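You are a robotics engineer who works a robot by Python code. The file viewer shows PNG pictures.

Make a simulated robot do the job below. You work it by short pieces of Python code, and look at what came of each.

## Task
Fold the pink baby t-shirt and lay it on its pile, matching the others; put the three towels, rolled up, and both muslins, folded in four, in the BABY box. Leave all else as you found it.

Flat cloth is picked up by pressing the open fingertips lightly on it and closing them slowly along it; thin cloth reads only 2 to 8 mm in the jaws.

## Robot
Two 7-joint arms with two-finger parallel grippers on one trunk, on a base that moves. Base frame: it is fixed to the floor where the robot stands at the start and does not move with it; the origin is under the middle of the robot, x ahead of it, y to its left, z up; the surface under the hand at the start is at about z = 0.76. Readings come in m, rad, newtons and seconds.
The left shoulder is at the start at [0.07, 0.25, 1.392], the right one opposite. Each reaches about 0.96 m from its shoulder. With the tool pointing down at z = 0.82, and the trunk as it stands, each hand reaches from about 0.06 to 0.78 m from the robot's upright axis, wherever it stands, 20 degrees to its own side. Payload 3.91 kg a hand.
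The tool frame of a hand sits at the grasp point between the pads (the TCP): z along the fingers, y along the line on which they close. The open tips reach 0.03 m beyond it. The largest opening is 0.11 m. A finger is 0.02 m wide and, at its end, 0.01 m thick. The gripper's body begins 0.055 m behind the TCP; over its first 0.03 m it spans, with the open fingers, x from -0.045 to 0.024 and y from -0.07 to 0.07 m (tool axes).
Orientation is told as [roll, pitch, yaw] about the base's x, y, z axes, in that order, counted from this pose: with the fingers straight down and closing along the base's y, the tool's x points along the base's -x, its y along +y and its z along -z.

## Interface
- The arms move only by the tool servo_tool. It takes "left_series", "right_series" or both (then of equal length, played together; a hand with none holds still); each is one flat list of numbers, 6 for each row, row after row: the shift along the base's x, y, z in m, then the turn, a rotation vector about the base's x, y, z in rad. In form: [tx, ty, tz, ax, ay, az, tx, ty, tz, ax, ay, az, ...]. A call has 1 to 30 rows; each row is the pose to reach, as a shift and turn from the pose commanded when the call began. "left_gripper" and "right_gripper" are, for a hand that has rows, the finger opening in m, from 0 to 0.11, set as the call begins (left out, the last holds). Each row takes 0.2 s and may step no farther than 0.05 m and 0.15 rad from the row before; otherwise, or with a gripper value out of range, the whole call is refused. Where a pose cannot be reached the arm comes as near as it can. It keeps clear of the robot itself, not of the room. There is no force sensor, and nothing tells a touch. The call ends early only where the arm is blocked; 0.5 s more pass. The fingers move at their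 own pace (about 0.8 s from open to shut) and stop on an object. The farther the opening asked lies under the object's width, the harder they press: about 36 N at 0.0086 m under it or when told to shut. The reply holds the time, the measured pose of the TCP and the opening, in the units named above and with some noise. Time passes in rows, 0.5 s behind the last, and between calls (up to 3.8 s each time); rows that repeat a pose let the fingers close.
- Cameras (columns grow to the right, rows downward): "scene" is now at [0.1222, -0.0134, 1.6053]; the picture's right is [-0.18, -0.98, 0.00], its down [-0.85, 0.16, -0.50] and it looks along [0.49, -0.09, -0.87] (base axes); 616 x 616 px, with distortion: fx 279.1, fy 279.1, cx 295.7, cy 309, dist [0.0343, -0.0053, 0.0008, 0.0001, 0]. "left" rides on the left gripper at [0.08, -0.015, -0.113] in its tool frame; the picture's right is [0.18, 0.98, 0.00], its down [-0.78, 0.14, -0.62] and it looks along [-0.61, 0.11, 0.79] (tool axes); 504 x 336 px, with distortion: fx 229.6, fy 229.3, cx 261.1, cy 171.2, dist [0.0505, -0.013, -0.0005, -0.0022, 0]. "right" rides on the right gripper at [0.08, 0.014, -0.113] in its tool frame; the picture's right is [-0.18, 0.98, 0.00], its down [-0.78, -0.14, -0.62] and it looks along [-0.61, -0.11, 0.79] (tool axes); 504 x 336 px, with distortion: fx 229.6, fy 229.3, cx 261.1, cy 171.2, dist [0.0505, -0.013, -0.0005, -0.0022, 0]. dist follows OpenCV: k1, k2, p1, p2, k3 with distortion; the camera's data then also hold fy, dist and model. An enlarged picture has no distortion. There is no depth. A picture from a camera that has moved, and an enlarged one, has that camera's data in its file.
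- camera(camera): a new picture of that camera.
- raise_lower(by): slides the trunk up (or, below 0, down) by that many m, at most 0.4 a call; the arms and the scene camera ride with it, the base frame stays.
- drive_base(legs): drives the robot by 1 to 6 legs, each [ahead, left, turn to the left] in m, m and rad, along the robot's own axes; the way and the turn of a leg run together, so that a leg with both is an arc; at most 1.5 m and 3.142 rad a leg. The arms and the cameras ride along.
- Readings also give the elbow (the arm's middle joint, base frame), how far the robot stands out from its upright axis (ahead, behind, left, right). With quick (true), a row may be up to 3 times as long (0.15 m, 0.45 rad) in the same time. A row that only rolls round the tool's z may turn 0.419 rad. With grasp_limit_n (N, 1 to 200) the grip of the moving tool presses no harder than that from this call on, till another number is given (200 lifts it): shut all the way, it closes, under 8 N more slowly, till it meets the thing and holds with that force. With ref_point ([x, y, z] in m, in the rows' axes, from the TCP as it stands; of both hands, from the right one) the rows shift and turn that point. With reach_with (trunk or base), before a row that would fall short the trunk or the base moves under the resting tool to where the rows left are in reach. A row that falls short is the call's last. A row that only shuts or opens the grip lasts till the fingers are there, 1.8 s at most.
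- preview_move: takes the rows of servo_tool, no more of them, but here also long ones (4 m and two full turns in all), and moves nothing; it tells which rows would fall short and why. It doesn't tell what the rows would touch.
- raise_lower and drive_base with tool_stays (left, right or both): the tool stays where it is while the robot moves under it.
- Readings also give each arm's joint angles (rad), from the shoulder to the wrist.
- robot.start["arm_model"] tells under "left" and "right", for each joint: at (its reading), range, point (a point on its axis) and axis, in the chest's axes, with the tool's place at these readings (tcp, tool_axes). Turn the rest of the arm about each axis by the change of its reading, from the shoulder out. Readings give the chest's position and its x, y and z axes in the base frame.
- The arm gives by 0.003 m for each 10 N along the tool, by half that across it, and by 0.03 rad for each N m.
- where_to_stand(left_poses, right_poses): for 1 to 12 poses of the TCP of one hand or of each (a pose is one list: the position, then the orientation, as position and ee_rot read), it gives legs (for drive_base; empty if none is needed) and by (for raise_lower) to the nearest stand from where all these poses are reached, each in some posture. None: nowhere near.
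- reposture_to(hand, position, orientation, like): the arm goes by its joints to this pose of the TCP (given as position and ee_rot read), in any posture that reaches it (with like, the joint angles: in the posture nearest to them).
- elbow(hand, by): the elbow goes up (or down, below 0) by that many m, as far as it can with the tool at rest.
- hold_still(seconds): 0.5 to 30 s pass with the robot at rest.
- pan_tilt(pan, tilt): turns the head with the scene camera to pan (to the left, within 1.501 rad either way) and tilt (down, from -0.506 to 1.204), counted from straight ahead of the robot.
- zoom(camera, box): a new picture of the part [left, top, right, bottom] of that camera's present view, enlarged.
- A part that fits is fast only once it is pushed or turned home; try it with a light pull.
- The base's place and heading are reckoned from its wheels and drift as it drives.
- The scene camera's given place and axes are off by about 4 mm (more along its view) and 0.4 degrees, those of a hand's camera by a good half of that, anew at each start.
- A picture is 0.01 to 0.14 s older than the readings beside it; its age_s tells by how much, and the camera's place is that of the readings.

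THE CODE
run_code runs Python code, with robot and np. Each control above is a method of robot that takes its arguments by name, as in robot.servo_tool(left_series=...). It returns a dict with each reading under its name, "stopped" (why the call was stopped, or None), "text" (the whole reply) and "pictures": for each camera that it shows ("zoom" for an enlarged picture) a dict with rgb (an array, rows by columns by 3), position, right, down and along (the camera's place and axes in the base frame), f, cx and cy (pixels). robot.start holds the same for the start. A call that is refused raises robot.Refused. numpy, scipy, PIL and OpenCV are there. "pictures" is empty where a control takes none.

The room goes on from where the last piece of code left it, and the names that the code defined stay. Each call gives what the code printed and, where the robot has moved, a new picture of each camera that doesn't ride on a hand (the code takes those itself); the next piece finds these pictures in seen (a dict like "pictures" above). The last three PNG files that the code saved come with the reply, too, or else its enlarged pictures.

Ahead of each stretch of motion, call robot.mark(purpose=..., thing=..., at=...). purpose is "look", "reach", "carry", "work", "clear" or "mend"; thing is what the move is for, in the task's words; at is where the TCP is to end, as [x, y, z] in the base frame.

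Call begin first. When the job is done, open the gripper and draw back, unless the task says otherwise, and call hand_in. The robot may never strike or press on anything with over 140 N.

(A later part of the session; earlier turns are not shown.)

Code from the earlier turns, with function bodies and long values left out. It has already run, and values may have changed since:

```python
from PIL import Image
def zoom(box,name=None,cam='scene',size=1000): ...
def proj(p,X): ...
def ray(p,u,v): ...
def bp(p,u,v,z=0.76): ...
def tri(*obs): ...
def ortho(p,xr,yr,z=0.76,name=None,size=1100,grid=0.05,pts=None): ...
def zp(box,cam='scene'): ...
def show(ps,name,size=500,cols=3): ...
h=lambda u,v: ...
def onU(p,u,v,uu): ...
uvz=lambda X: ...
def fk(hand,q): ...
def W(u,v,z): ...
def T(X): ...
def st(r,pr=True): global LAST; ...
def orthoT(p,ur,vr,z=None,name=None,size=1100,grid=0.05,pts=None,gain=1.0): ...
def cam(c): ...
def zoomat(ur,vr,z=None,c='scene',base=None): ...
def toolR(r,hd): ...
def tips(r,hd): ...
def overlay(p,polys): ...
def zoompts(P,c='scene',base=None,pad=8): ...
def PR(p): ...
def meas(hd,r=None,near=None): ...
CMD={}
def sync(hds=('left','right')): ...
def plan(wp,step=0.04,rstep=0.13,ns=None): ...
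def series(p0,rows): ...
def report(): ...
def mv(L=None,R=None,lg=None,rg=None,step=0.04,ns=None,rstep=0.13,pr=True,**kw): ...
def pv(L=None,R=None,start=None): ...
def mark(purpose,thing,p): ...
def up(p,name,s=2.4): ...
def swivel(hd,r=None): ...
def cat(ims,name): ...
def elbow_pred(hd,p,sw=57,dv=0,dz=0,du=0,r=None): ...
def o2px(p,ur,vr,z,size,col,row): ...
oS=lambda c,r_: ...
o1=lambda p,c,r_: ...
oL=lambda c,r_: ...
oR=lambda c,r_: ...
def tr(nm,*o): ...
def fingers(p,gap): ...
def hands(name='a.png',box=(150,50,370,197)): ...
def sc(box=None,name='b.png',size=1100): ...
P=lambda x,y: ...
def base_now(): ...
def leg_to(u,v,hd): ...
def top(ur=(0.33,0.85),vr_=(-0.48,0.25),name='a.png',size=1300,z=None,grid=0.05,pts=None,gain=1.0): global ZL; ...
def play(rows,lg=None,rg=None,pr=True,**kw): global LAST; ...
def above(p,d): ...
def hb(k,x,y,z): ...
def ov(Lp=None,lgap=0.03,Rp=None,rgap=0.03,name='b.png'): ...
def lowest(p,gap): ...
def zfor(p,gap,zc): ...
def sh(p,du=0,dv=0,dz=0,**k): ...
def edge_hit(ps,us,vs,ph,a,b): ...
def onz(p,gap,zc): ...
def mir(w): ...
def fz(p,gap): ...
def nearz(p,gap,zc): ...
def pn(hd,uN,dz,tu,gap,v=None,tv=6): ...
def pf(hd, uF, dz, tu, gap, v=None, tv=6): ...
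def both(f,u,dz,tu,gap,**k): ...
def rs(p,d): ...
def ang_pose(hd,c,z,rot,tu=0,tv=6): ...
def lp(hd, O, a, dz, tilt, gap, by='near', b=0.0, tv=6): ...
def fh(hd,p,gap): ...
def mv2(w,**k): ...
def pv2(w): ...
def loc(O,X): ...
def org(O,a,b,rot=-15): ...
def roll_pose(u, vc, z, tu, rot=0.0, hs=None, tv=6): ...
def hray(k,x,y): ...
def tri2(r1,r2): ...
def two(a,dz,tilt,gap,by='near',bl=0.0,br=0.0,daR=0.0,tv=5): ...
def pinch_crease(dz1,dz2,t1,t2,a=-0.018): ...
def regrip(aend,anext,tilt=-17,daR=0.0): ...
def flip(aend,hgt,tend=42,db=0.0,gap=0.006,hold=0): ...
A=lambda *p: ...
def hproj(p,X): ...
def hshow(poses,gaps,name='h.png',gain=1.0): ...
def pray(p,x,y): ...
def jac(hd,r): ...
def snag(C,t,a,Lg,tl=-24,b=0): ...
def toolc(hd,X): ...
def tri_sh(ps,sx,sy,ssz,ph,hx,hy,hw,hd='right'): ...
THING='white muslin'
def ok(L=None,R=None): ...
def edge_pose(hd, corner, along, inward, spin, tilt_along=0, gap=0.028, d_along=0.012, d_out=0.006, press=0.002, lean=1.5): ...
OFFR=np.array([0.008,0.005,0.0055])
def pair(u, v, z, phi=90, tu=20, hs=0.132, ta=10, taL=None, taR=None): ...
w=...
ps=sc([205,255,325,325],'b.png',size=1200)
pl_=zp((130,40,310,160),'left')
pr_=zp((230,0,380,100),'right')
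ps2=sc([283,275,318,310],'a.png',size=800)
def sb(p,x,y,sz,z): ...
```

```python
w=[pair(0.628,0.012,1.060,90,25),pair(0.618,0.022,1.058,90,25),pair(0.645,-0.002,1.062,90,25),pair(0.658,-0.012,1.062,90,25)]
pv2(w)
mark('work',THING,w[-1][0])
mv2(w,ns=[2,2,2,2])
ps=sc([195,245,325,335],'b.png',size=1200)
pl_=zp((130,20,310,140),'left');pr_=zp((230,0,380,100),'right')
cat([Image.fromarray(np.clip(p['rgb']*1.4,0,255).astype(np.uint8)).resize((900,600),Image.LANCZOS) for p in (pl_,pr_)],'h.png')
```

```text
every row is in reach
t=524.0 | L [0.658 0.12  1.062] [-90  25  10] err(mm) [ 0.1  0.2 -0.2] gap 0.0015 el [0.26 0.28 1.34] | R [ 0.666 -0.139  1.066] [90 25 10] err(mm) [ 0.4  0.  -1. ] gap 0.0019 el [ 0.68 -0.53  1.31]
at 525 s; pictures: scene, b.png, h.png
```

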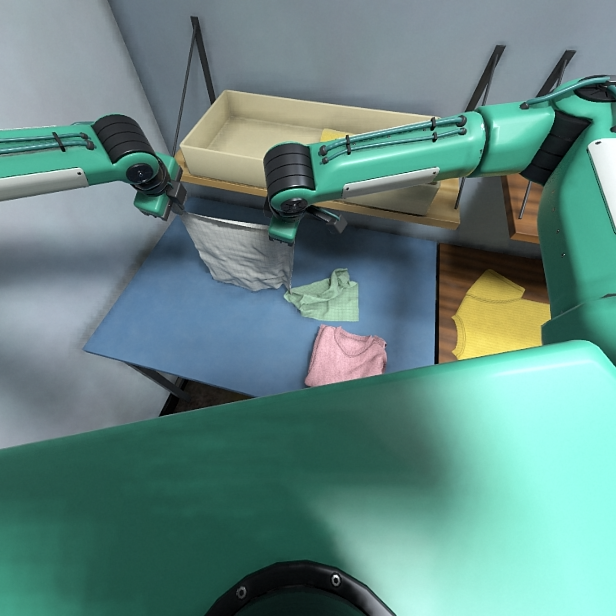

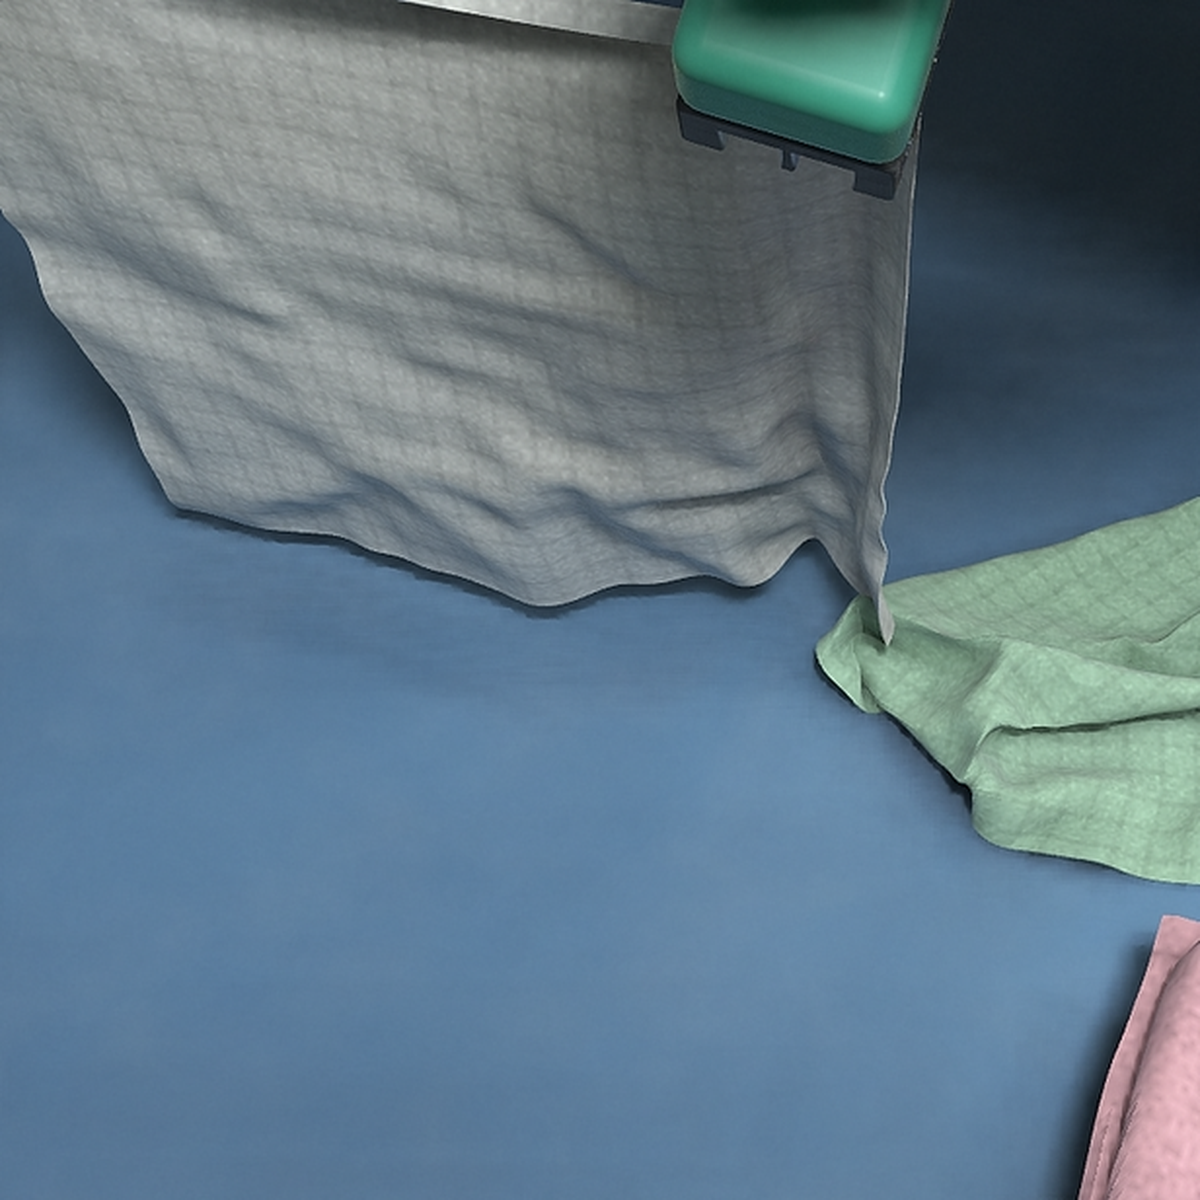

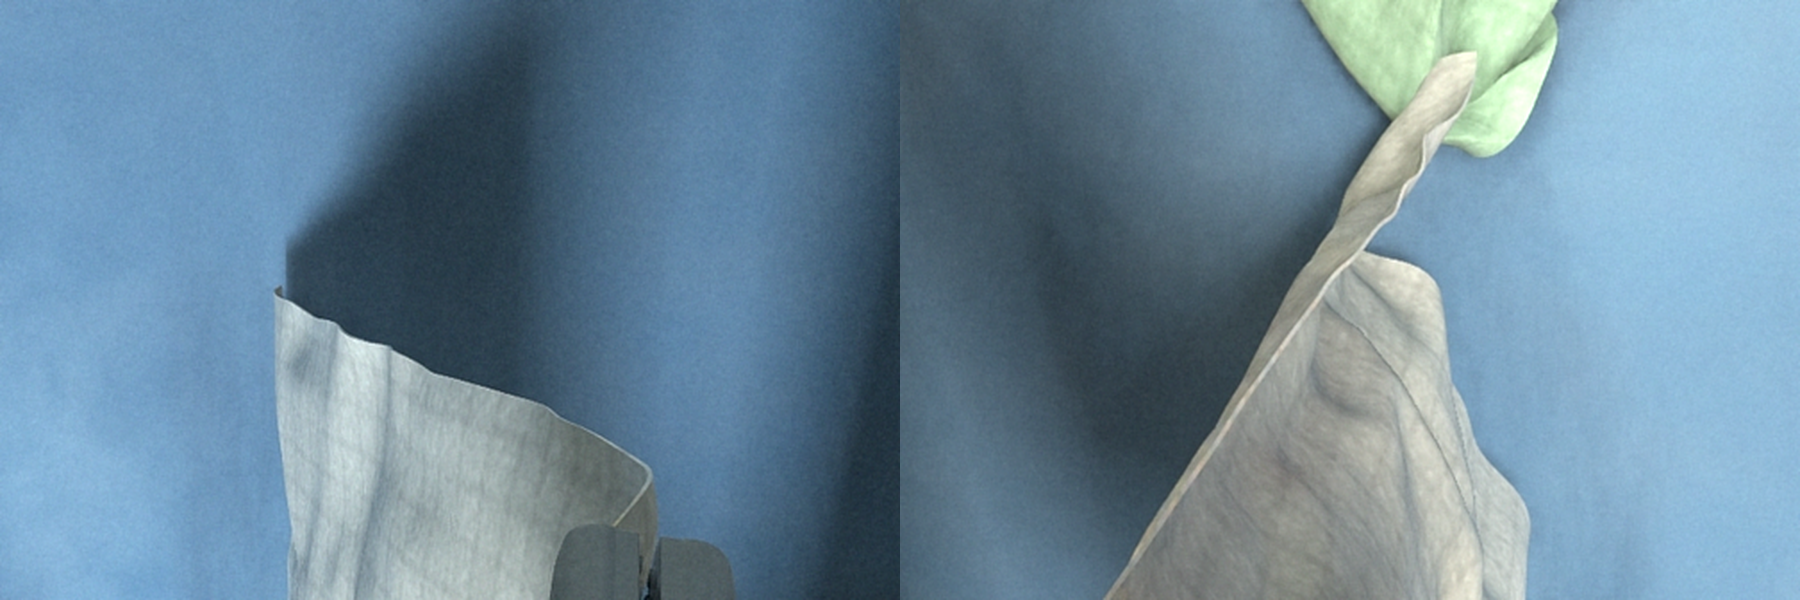

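```python
print('C',tri_sh(ps,175,507,1200,pl_,276,290,900,'left'))
OLD=np.array([0.011,0.003,0.0055])
print('B',tri_sh(ps,889,645,1200,pr_,1476-900,53,900,'right'))
print('mid',[sb(ps,545,605,1200,z) for z in(0.756,0.77)],sb(ps,750,586,1200,0.77))
```

```text
C (array([0.6632, 0.112 , 0.7734]), 0.0021)
B (array([ 0.6836, -0.1383,  0.7878]), 0.0073)
mid [array([ 0.6708, -0.0201,  0.756 ]), array([ 0.6625, -0.025 ,  0.77  ])] [ 0.6889 -0.09    0.77  ]
at 525 s; pictures: none, as the robot has not moved
```

```python
VC=0.0
w=[pair(0.655,-0.004,1.048,90,25),pair(0.628,VC,1.020,90,24),pair(0.575,VC,0.962,90,20),pair(0.518,VC,0.900,90,12)]
pv2(w)
for a_,b_ in w: print(elbow_pred('left',a_,88)[0],elbow_pred('right',b_,85)[0])
mark('work',THING,w[-1][0])
mv2(w,step=0.025)
top((0.42,0.85),(-0.3,0.22),name='t.png',size=1100)
hp=hands('h.png',(0,0,504,336))
```

```text
every row is in reach
[0.247 0.283 1.256] [ 0.68  -0.522  1.241]
[0.227 0.292 1.241] [ 0.677 -0.511  1.226]
[0.195 0.299 1.212] [ 0.671 -0.496  1.197]
[0.173 0.299 1.183] [ 0.662 -0.484  1.169]
t=527.9 | L [0.518 0.132 0.9  ] [-90  12  10] err(mm) [-0.1 -0.1 -0.5] gap 0.0015 el [0.21 0.3  1.27] | R [ 0.526 -0.126  0.905] [90 12 10] err(mm) [ 0.4  0.6 -1. ] gap 0.0019 el [ 0.67 -0.47  1.2 ]
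at 528 s; pictures: scene, t.png, h.png
```

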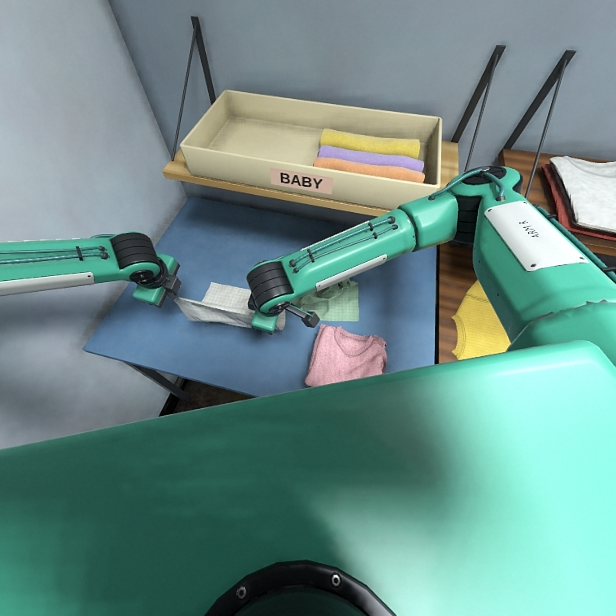

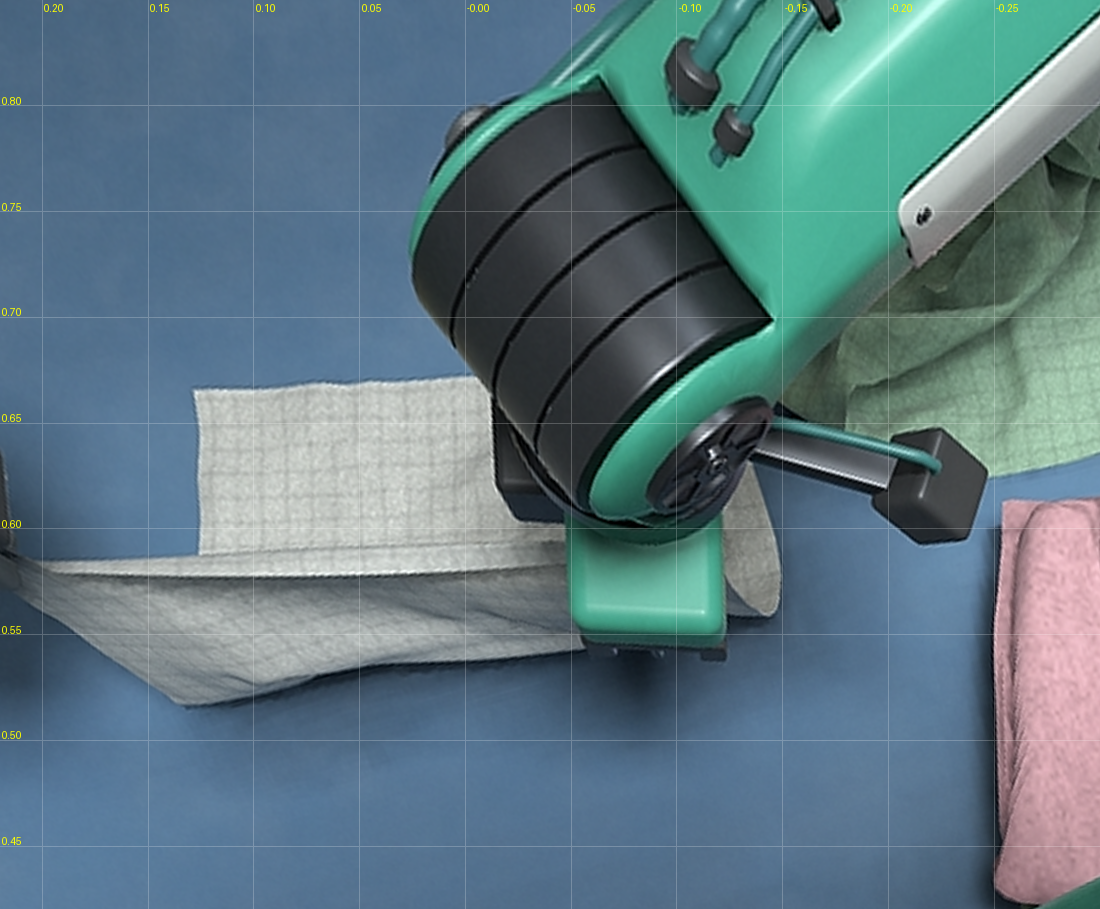

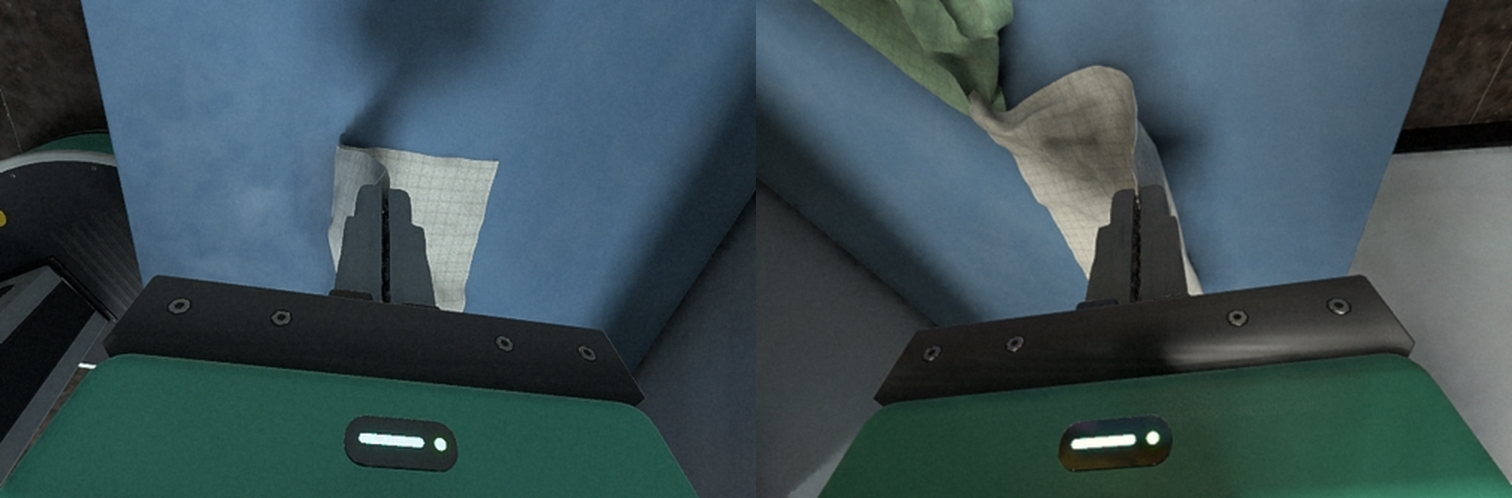

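```python
w=[pair(0.555,VC,0.875,90,8),pair(0.605,-0.002,0.832,91.5,0),pair(0.648,-0.004,0.792,92.5,-8)]
pv2(w)
mark('work',THING,w[-1][0])
mv2(w,step=0.025)
top((0.42,0.85),(-0.3,0.22),name='t.png',size=1100)
hp=hands('h.png',(110,10,410,210))
```

```text
every row is in reach
t=530.9 | L [0.643 0.128 0.791] [-88  -9   9] err(mm) [ 0.7  0.5 -1.3] gap 0.0015 el [0.36 0.18 1.19] | R [ 0.663 -0.131  0.796] [93 -8 10] err(mm) [ 1.4 -0.  -1.7] gap 0.0019 el [ 0.66 -0.51  1.16]
at 531 s; pictures: scene, t.png, h.png
```

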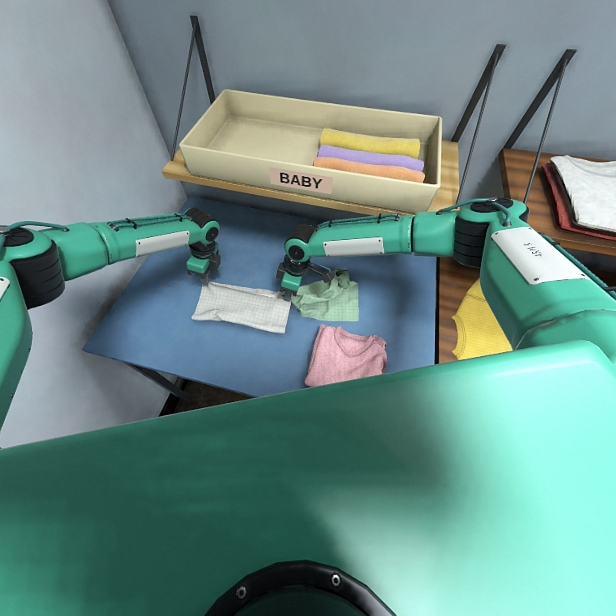

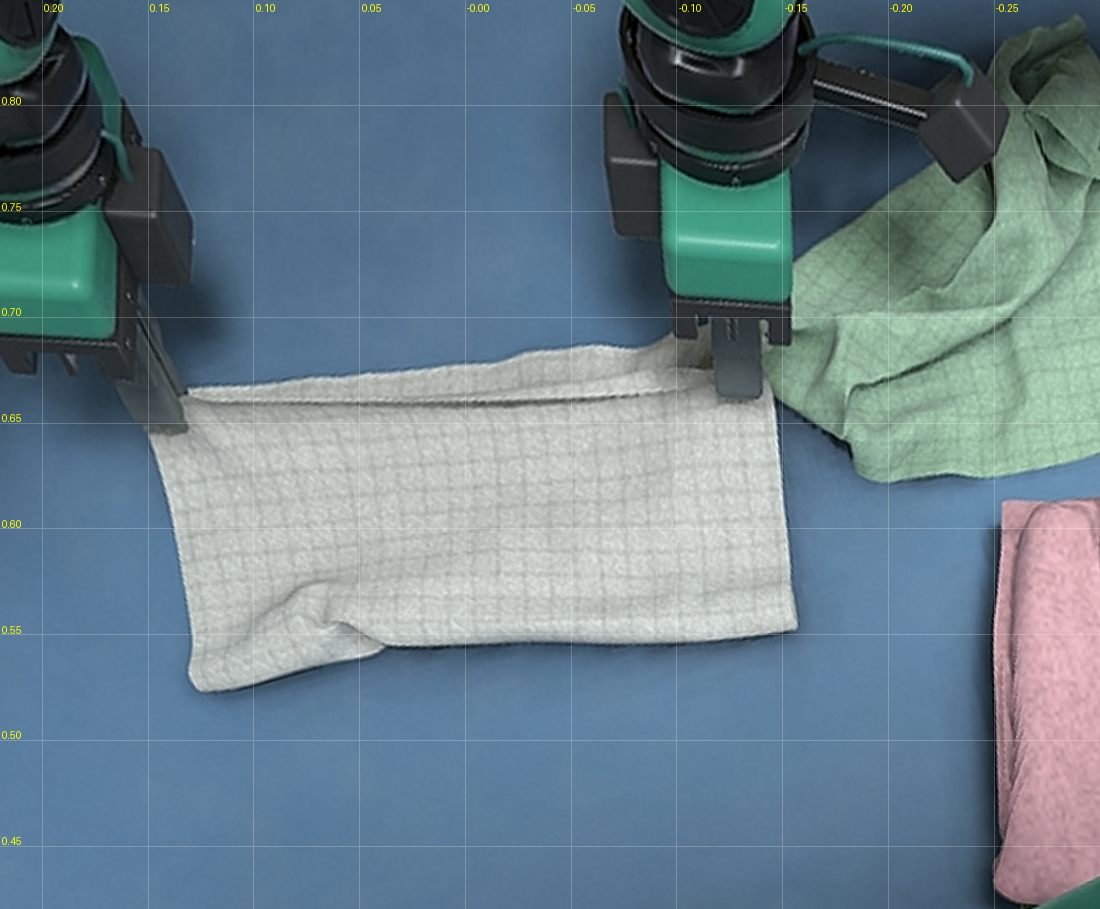

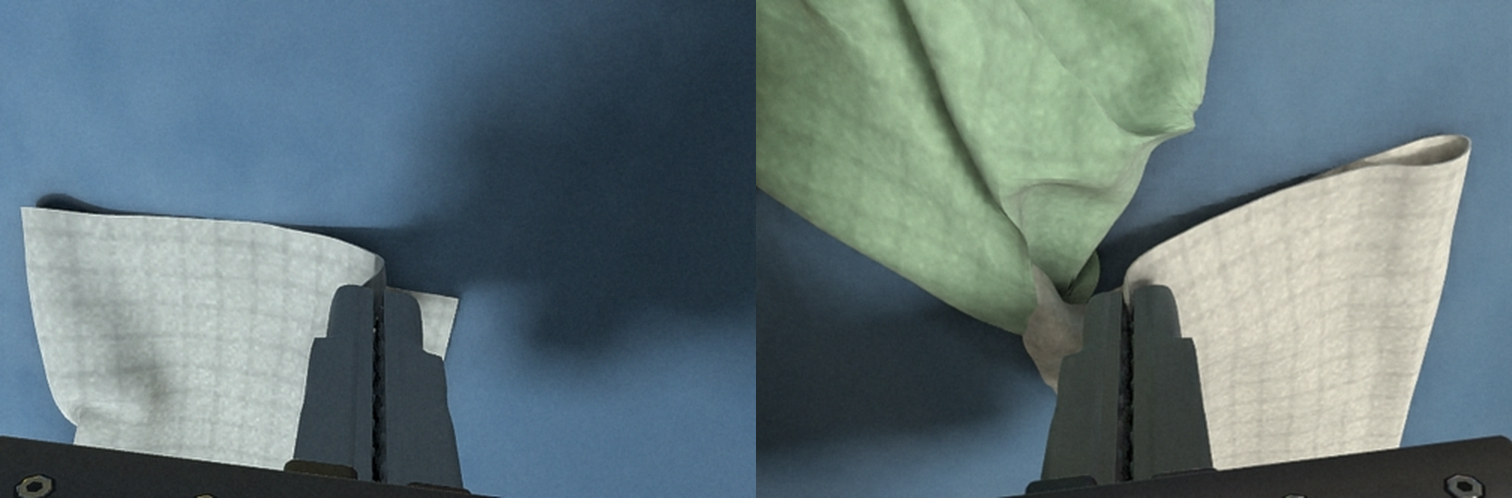

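```python
Le=np.array([0.661,0.120,0.768,-87,-14,6]);Re=np.array([0.683,-0.138,0.780,93,-12,8])
print(ok(L=[Le],R=[Re]))
mv(L=[Le],R=[Re],step=0.012)
mark('clear',THING,sh(Le,0.008,0,0.04))
mv(L=[sh(Le,0.002,0,0.002),sh(Le,0.006,0.004,0.02,tu=-8),sh(Le,0.0,0.008,0.05,tu=2)],R=[sh(Re,0.002,0,0.002),sh(Re,0.006,-0.002,0.02,tu=-6),sh(Re,-0.005,0,0.05,tu=4)],lg=0.018,rg=0.018,ns=[2,2,2])
top((0.42,0.85),(-0.3,0.22),name='t.png',size=1100)
hp=hands('h.png',(60,0,460,266))
```

```text
OK
t=532.6 | L [0.662 0.12  0.767] [-87 -14   6] err(mm) [ 0.9  0.4 -1.2] gap 0.0015 el [0.38 0.12 1.15] | R [ 0.684 -0.138  0.778] [ 93 -12   8] err(mm) [ 1.3 -0.3 -1.9] gap 0.0019 el [ 0.65 -0.5   1.14] 
t=534.6 | L [0.661 0.128 0.817] [-87   2   6] err(mm) [-0.2  0.5 -0.6] gap 0.0181 el [0.34 0.21 1.21] | R [ 0.679 -0.138  0.829] [93  4  8] err(mm) [ 1.3  0.2 -1.3] gap 0.0178 el [ 0.67 -0.51  1.19]
at 535 s; pictures: scene, t.png, h.png
```

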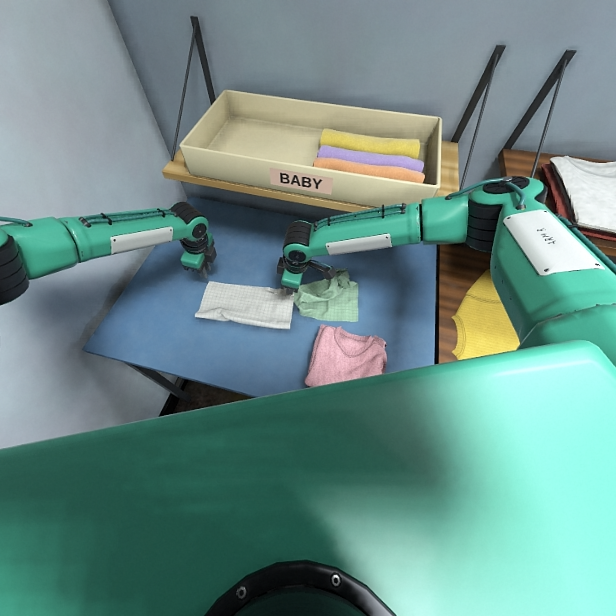

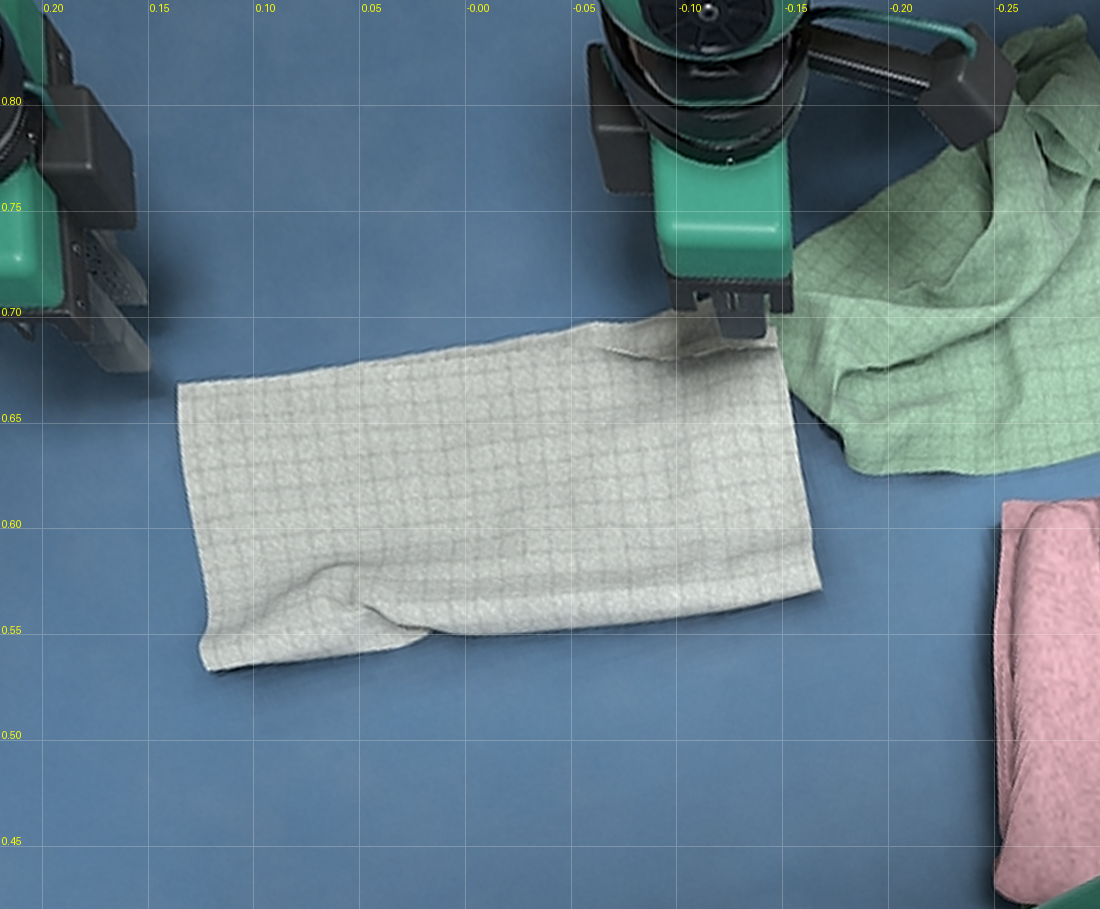

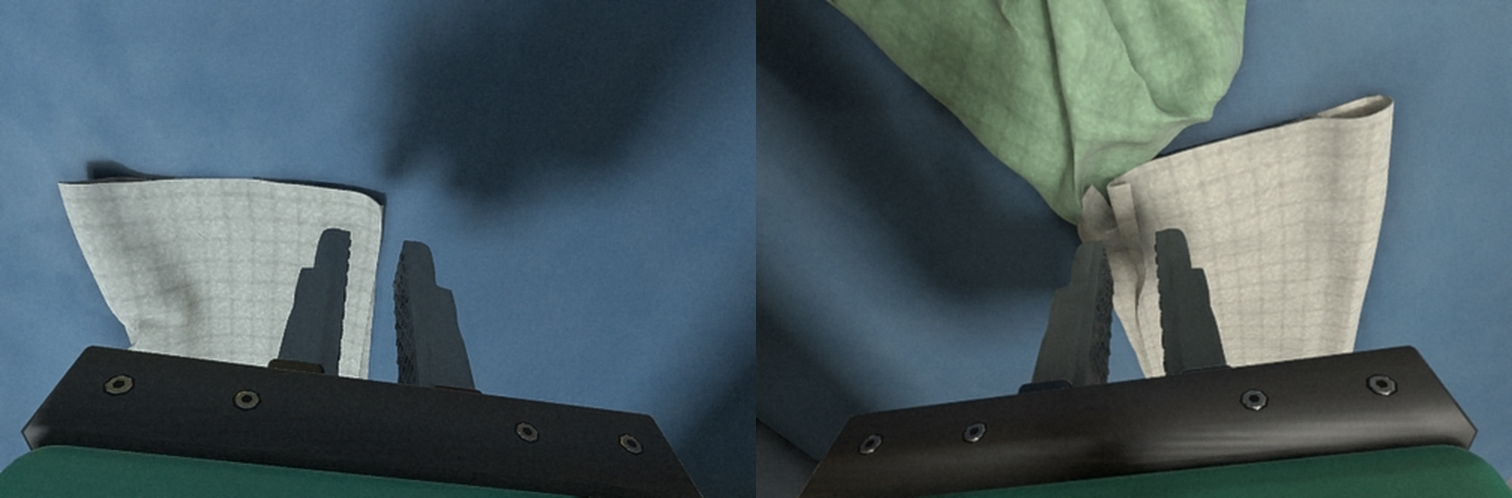

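```python
pl_=zp((80,80,290,220),'left');pr_=zp((195,70,315,150),'right')
cat([Image.fromarray(np.clip(p['rgb']*1.3,0,255).astype(np.uint8)).resize((900,600),Image.LANCZOS) for p in (pl_,pr_)],'h.png')
ps=sc([188,275,248,335],'b.png',size=900)
```

```text
at 535 s; pictures: h.png, b.png
```

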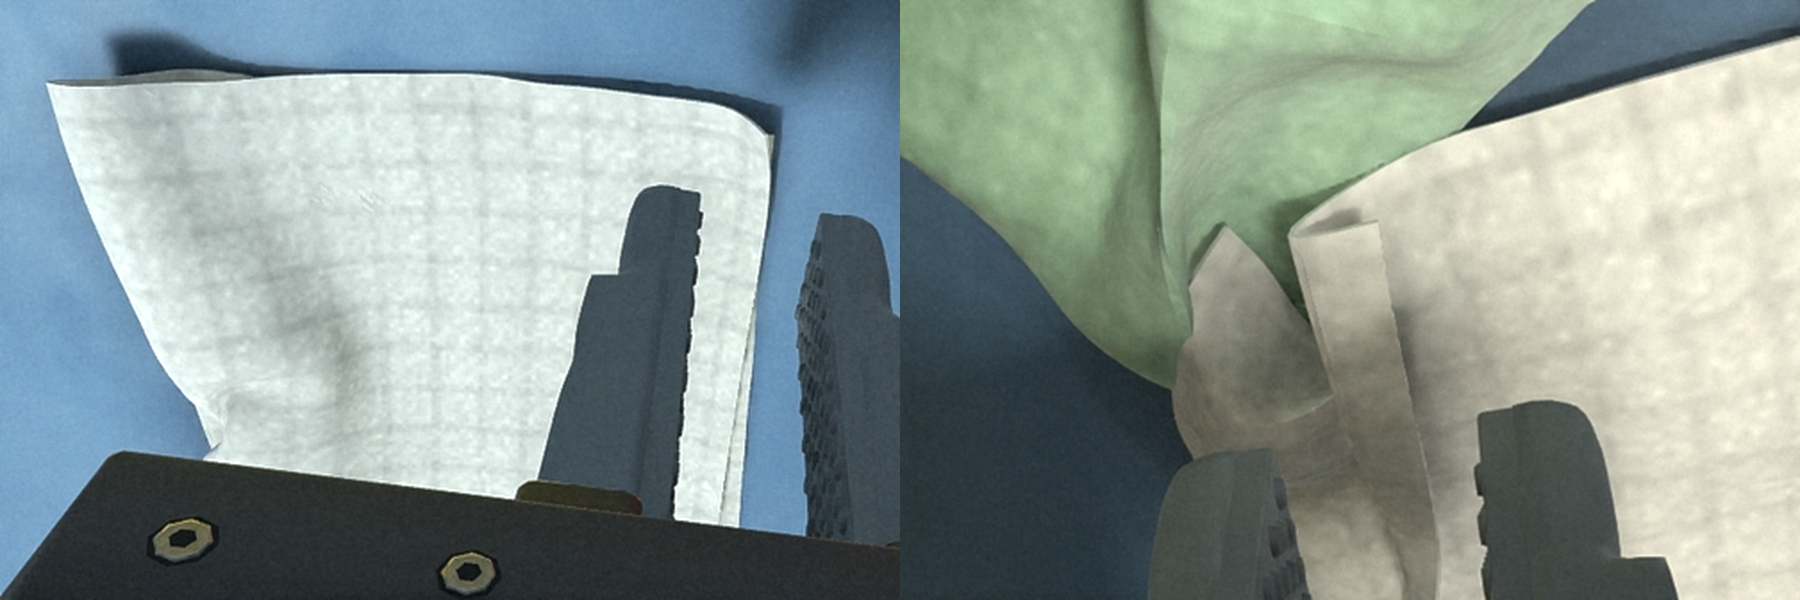

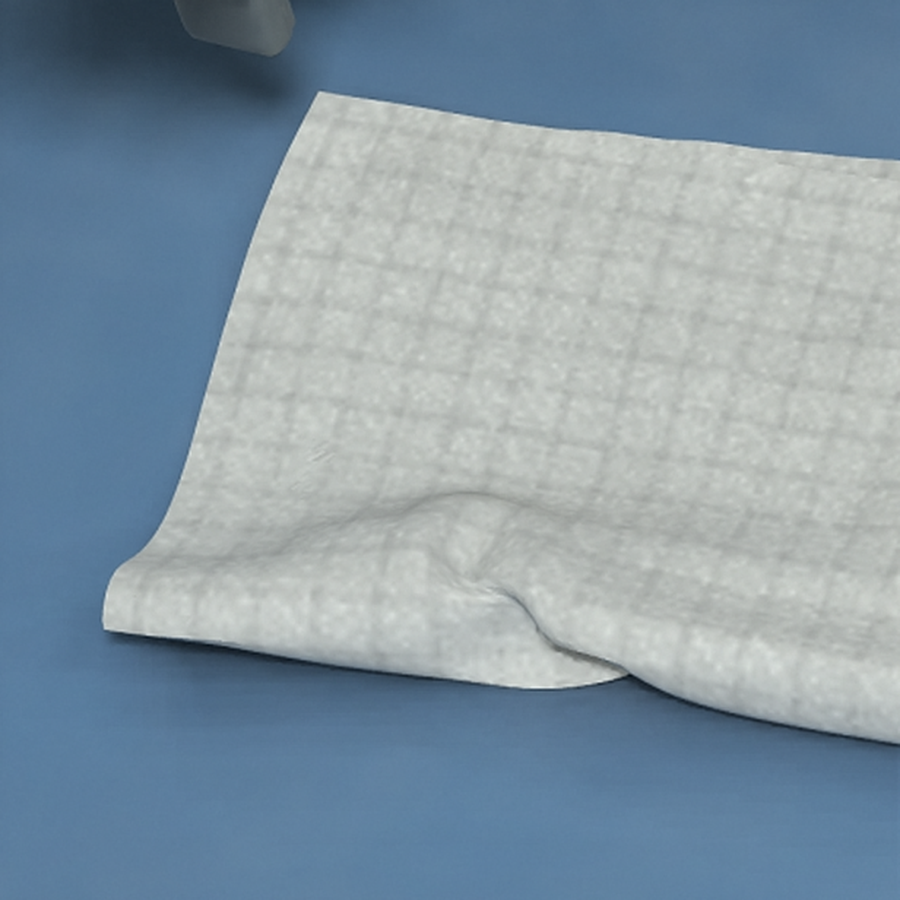

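```python
Fc=np.array([0.668,0.136]);Nc=np.array([0.533,0.124])
a=(Nc-Fc)/np.linalg.norm(Nc-Fc)
LP=edge_pose('left',Fc,a,(0,-1),-175,tilt_along=0,gap=0.030,d_along=0.014)
RP=edge_pose('right',Nc+OFFR[:2],-a,(0,-1),5,tilt_along=18,gap=0.030,d_along=0.016)
print(LP,RP)
Lm=[0.655,0.135,0.81,-150,3,0];Rm=[0.58,0.0,0.82,40,14,8]
print(ok(L=[Lm,sh(LP,0,0,0.025),LP],R=[Rm,sh(RP,0,0,0.03),RP]))
for tr in (25,32):
    RP2=edge_pose('right',Nc+OFFR[:2],-a,(0,-1),5,tilt_along=tr,gap=0.030,d_along=0.016)
    print(tr,ok(L=[Lm,sh(LP,0,0,0.025),LP],R=[Rm,sh(RP2,0,0,0.03),RP2]))
Lw=[0.66,0.165,0.83,-150,0,-18]
print('Laway',ok(L=[Lw,Lw,Lw],R=[Rm,sh(RP,0,0,0.03),RP]))
```

```text
[ 6.54851841e-01  1.25795789e-01  7.58154101e-01 -1.75000000e+02
  1.32809685e-01 -1.49410896e+00] [ 0.55773402  0.12145198  0.76562459  5.         18.06211722  0.09960726]
right hand would fall short: row 3 (row 3: the arm would meet the robot's body; short by 0.03 m and 0.0 rad; the last pose is in reach with the trunk moved by -0.05 m; with reach_with the robot looks for a place from which the rows are in reach)
25 right hand would fall short: row 3 (row 3: the arm would meet the robot's body; short by 0.029 m and 0.017 rad; the last pose is in reach with the trunk moved by -0.1 m; with reach_with the robot looks for a place from which the rows are in reach)
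32 right hand would fall short: row 2, 3 (row 2: the arm would meet the robot's body; short by 0.006 m and 0.035 rad; the last pose is in reach with the trunk moved by -0.1 m; with reach_with the robot looks for a place from which the rows are in reach)
Laway right hand would fall short: row 3 (row 3: the arm would meet the robot's body; short by 0.03 m and 0.0 rad; the last pose is in reach with the trunk moved by -0.05 m; with reach_with the robot looks for a place from which the rows are in reach)
at 535 s; pictures: scene
```

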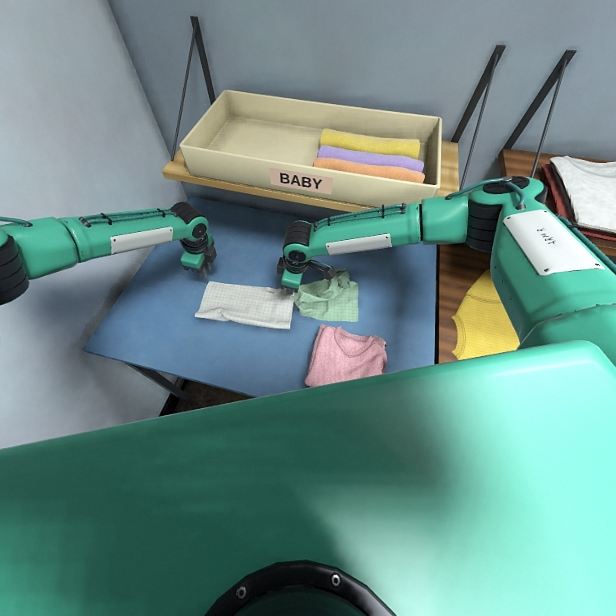

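```python
Lh=sh(LP,-0.002,0,0.083,tu=4);Rh=sh(RP,0,-0.004,0.088)
wl=[[0.655,0.130,0.83,-135,4,2],Lh];wr=[[0.60,-0.01,0.845,48,13,6],Rh]
s=ok(L=wl,R=wr);print(s);assert s=='OK'
mark('reach',THING,LP)
mv(L=wl,R=wr,lg=0.030,rg=0.030,step=0.045,rstep=0.14)
LAST=robot.raise_lower(by=-0.06);sync();report()
hp=hands('h.png',(110,10,410,210))
print(ok(L=[LP],R=[RP]))
hshow([LP,RP],[0.03,0.03],gain=1.2)
```

```text
OK
t=538.3 | L [0.652 0.127 0.84 ] [-175    4   -2] err(mm) [-0.4  1.4 -1.1] gap 0.0303 el [0.32 0.23 1.22] | R [0.559 0.118 0.852] [ 5 18  0] err(mm) [ 0.9  0.3 -1.4] gap 0.0296 el [ 0.53 -0.25  1.14] 
t=539.7 | L [0.653 0.126 0.781] [-175    4   -2] err(mm) [0. 0. 0.] gap 0.0303 el [0.32 0.23 1.16] | R [0.558 0.118 0.793] [ 5 18  0] err(mm) [0. 0. 0.] gap 0.0296 el [ 0.53 -0.25  1.08] 
OK
at 540 s; pictures: scene, h.png
```

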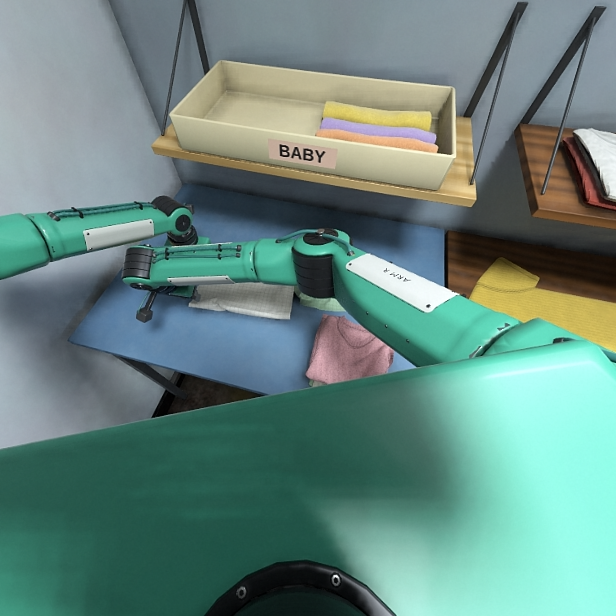

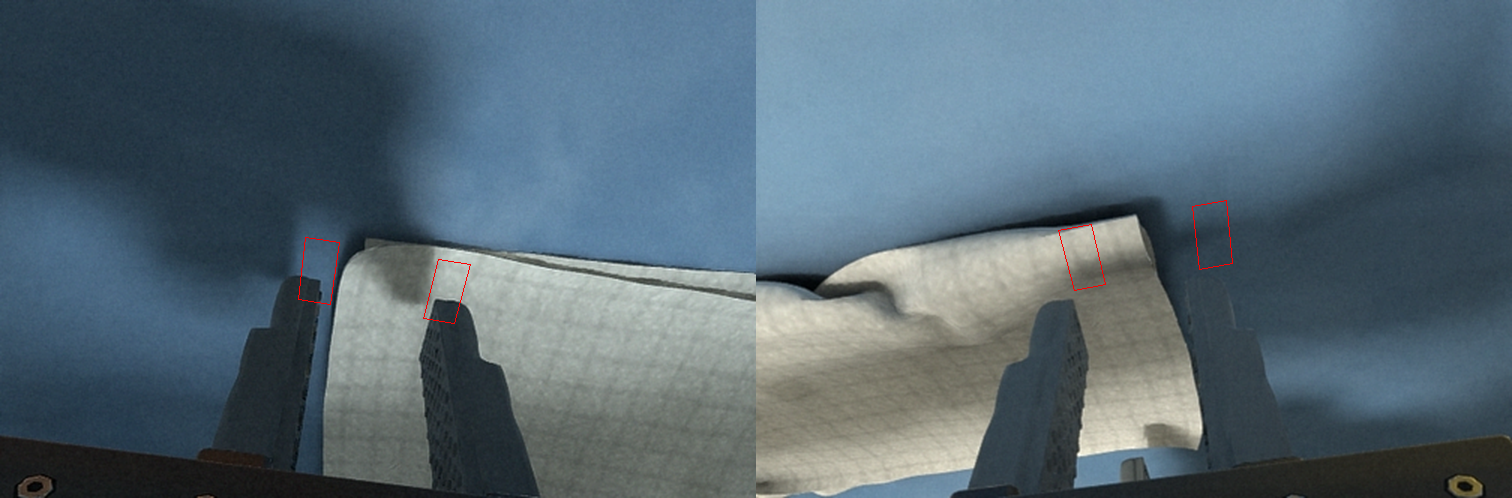

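```python
LP2=sh(LP,-0.001,-0.001,-0.001);RP2=sh(RP,0.001,-0.006,0)
mv(L=[LP2],R=[RP2],lg=0.034,rg=0.030,ns=[3])
eL=meas('left',near=-175)[2]-CMD['left'][2];eR=meas('right',near=5)[2]-CMD['right'][2]
dL=min(0,eL-0.0022);dR=min(0,eR-0.0022)
if min(dL,dR)<-0.001: mv(L=[sh(CMD['left'],0,0,dL)],R=[sh(CMD['right'],0,0,dR)],ns=[1])
mv(L=[sh(CMD['left'],0,0,0.0003)],R=[sh(CMD['right'],0,0,0.0003)],lg=0,rg=0,ns=[4],grasp_limit_n=25)
hp=hands('h.png',(170,60,350,180))
```

```text
t=540.6 | L [0.654 0.125 0.76 ] [-175    0   -1] err(mm) [ 0.2 -0.2  2.4] gap 0.0340 el [0.33 0.21 1.15] | R [0.559 0.116 0.768] [ 5 18  0] err(mm) [-0.1  0.4  2.4] gap 0.0296 el [ 0.52 -0.25  1.07] 
t=542.8 | L [0.654 0.124 0.76 ] [-175    0   -2] err(mm) [ 0.  -0.5  2.6] gap 0.0019 el [0.33 0.21 1.15] | R [0.559 0.116 0.769] [ 5 18  0] err(mm) [0.6 0.6 2.7] gap 0.0019 el [ 0.52 -0.24  1.07]
at 543 s; pictures: scene, h.png
```

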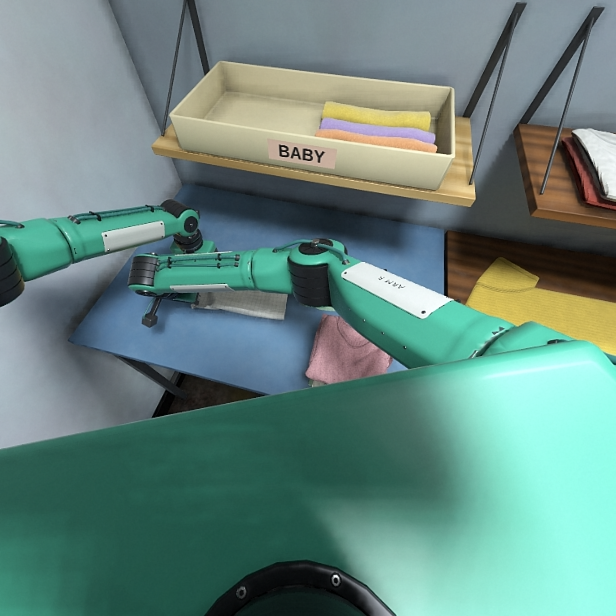

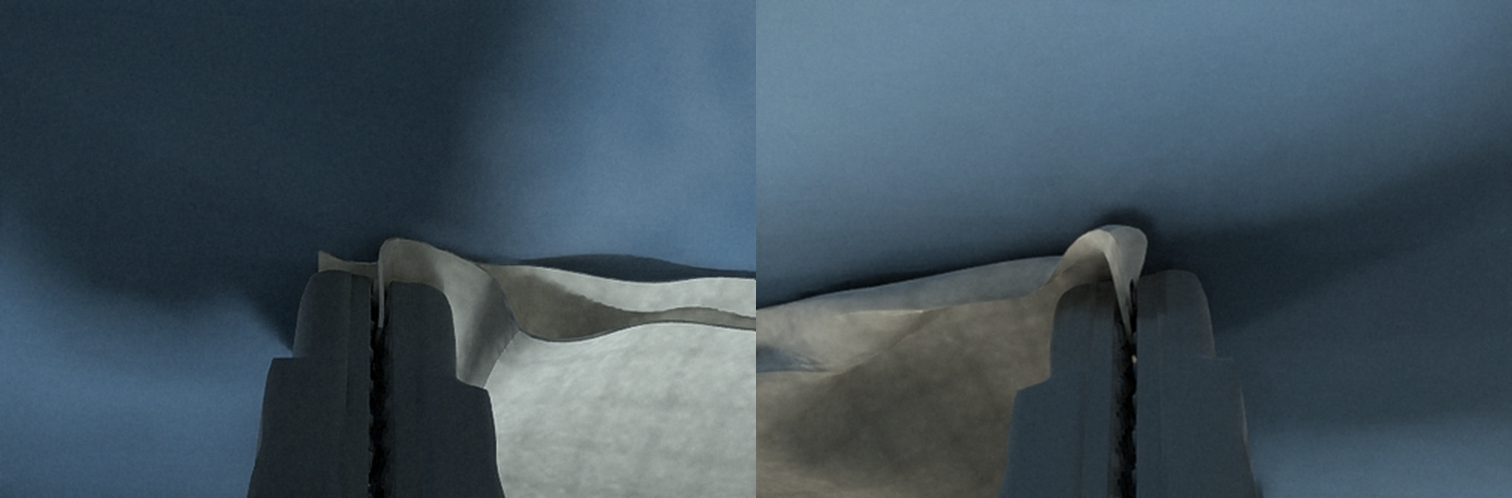

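```python
L0=CMD['left'].copy();R0=CMD['right'].copy()
mark('work',THING,sh(L0,0.03,-0.25,0.02))
mv(L=[sh(L0,0.001,-0.006,0.015),sh(L0,0.003,-0.022,0.04)],R=[sh(R0,0.001,-0.006,0.015),sh(R0,0.003,-0.022,0.04)],ns=[1,2])
hp=hands('h.png',(140,30,380,190))
```

```text
t=543.8 | L [0.657 0.103 0.797] [-175    0   -1] err(mm) [ 0.4 -0.2 -0. ] gap 0.0019 el [0.33 0.22 1.17] | R [0.563 0.093 0.805] [ 5 18  0] err(mm) [ 0.9 -0.2 -0.9] gap 0.0019 el [ 0.56 -0.27  1.08]
at 544 s; pictures: scene, h.png
```

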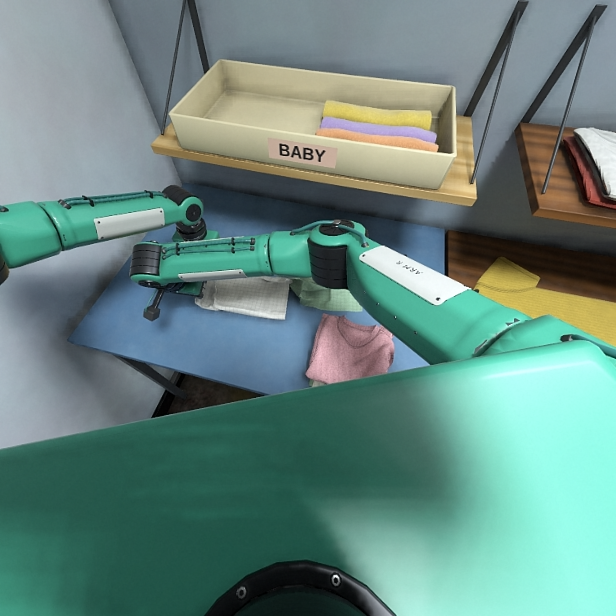

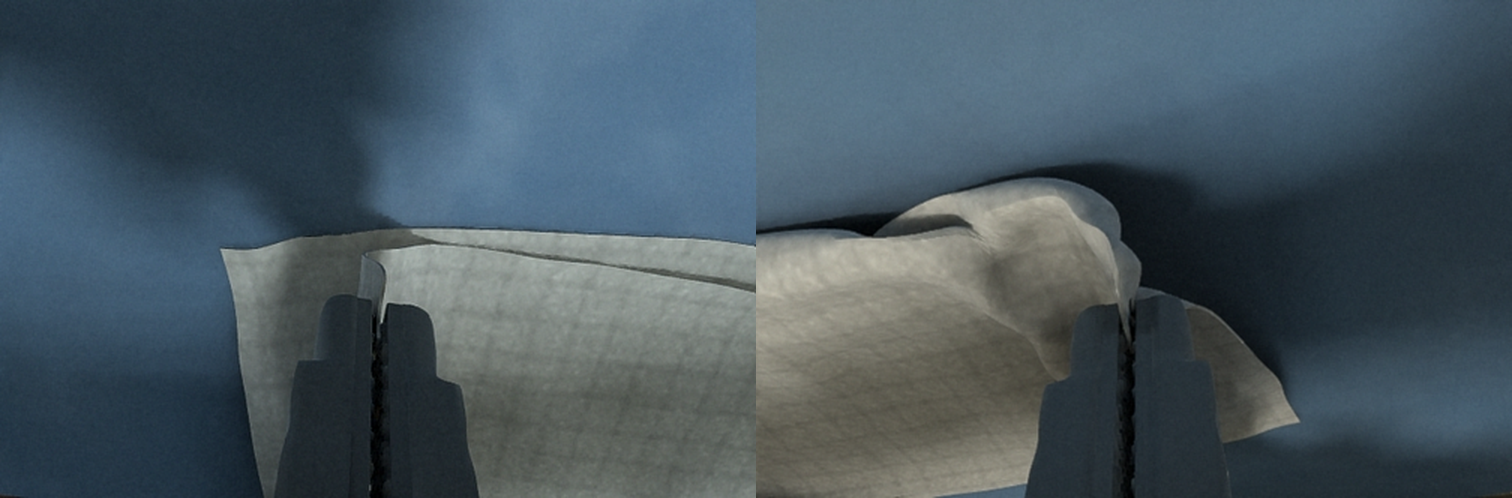

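```python
Cb=hb(0,220,249,0.758);Cb2=hb(0,262,497,0.758);print(Cb,Cb2)
mark('mend',THING,L0)
Lb=sh(L0,0.003,Cb[1]-0.018-L0[1],0.012);Rb=sh(R0,0,0.003,0.008)
print(Lb)
mv(L=[Lb],R=[Rb],ns=[3])
mv(L=[sh(Lb,0,0.002,0.0),sh(Lb,0,0.016,0.002),sh(Lb,0,0.02,0.016)],lg=0.02,ns=[1,2,1])
hp=hands('h.png',(140,30,380,190))
```

```text
[0.65093749 0.1443848  0.758     ] [0.5666409  0.11952598 0.758     ]
[np.float64(0.6568518411428566), np.float64(0.12638480014392842), np.float64(0.7694541014334165), np.float64(-175.0), np.float64(0.13280968542569127), np.float64(-1.4941089610390297)]
t=545.1 | L [0.656 0.127 0.767] [-175    0   -2] err(mm) [-1.   0.8 -2. ] gap 0.0019 el [0.33 0.21 1.15] | R [0.56  0.118 0.772] [ 5 18  0] err(mm) [ 1.2 -0.1 -1.6] gap 0.0019 el [ 0.52 -0.24  1.07] 
t=546.6 | L [0.657 0.146 0.784] [-175    0   -1] err(mm) [ 0.3 -0.1 -1.4] gap 0.0200 el [0.33 0.22 1.16] | R [0.559 0.118 0.772] [ 5 18  0] err(mm) [ 0.3 -0.3 -1.4] gap 0.0019 el [ 0.52 -0.24  1.07]
at 547 s; pictures: scene, h.png
```

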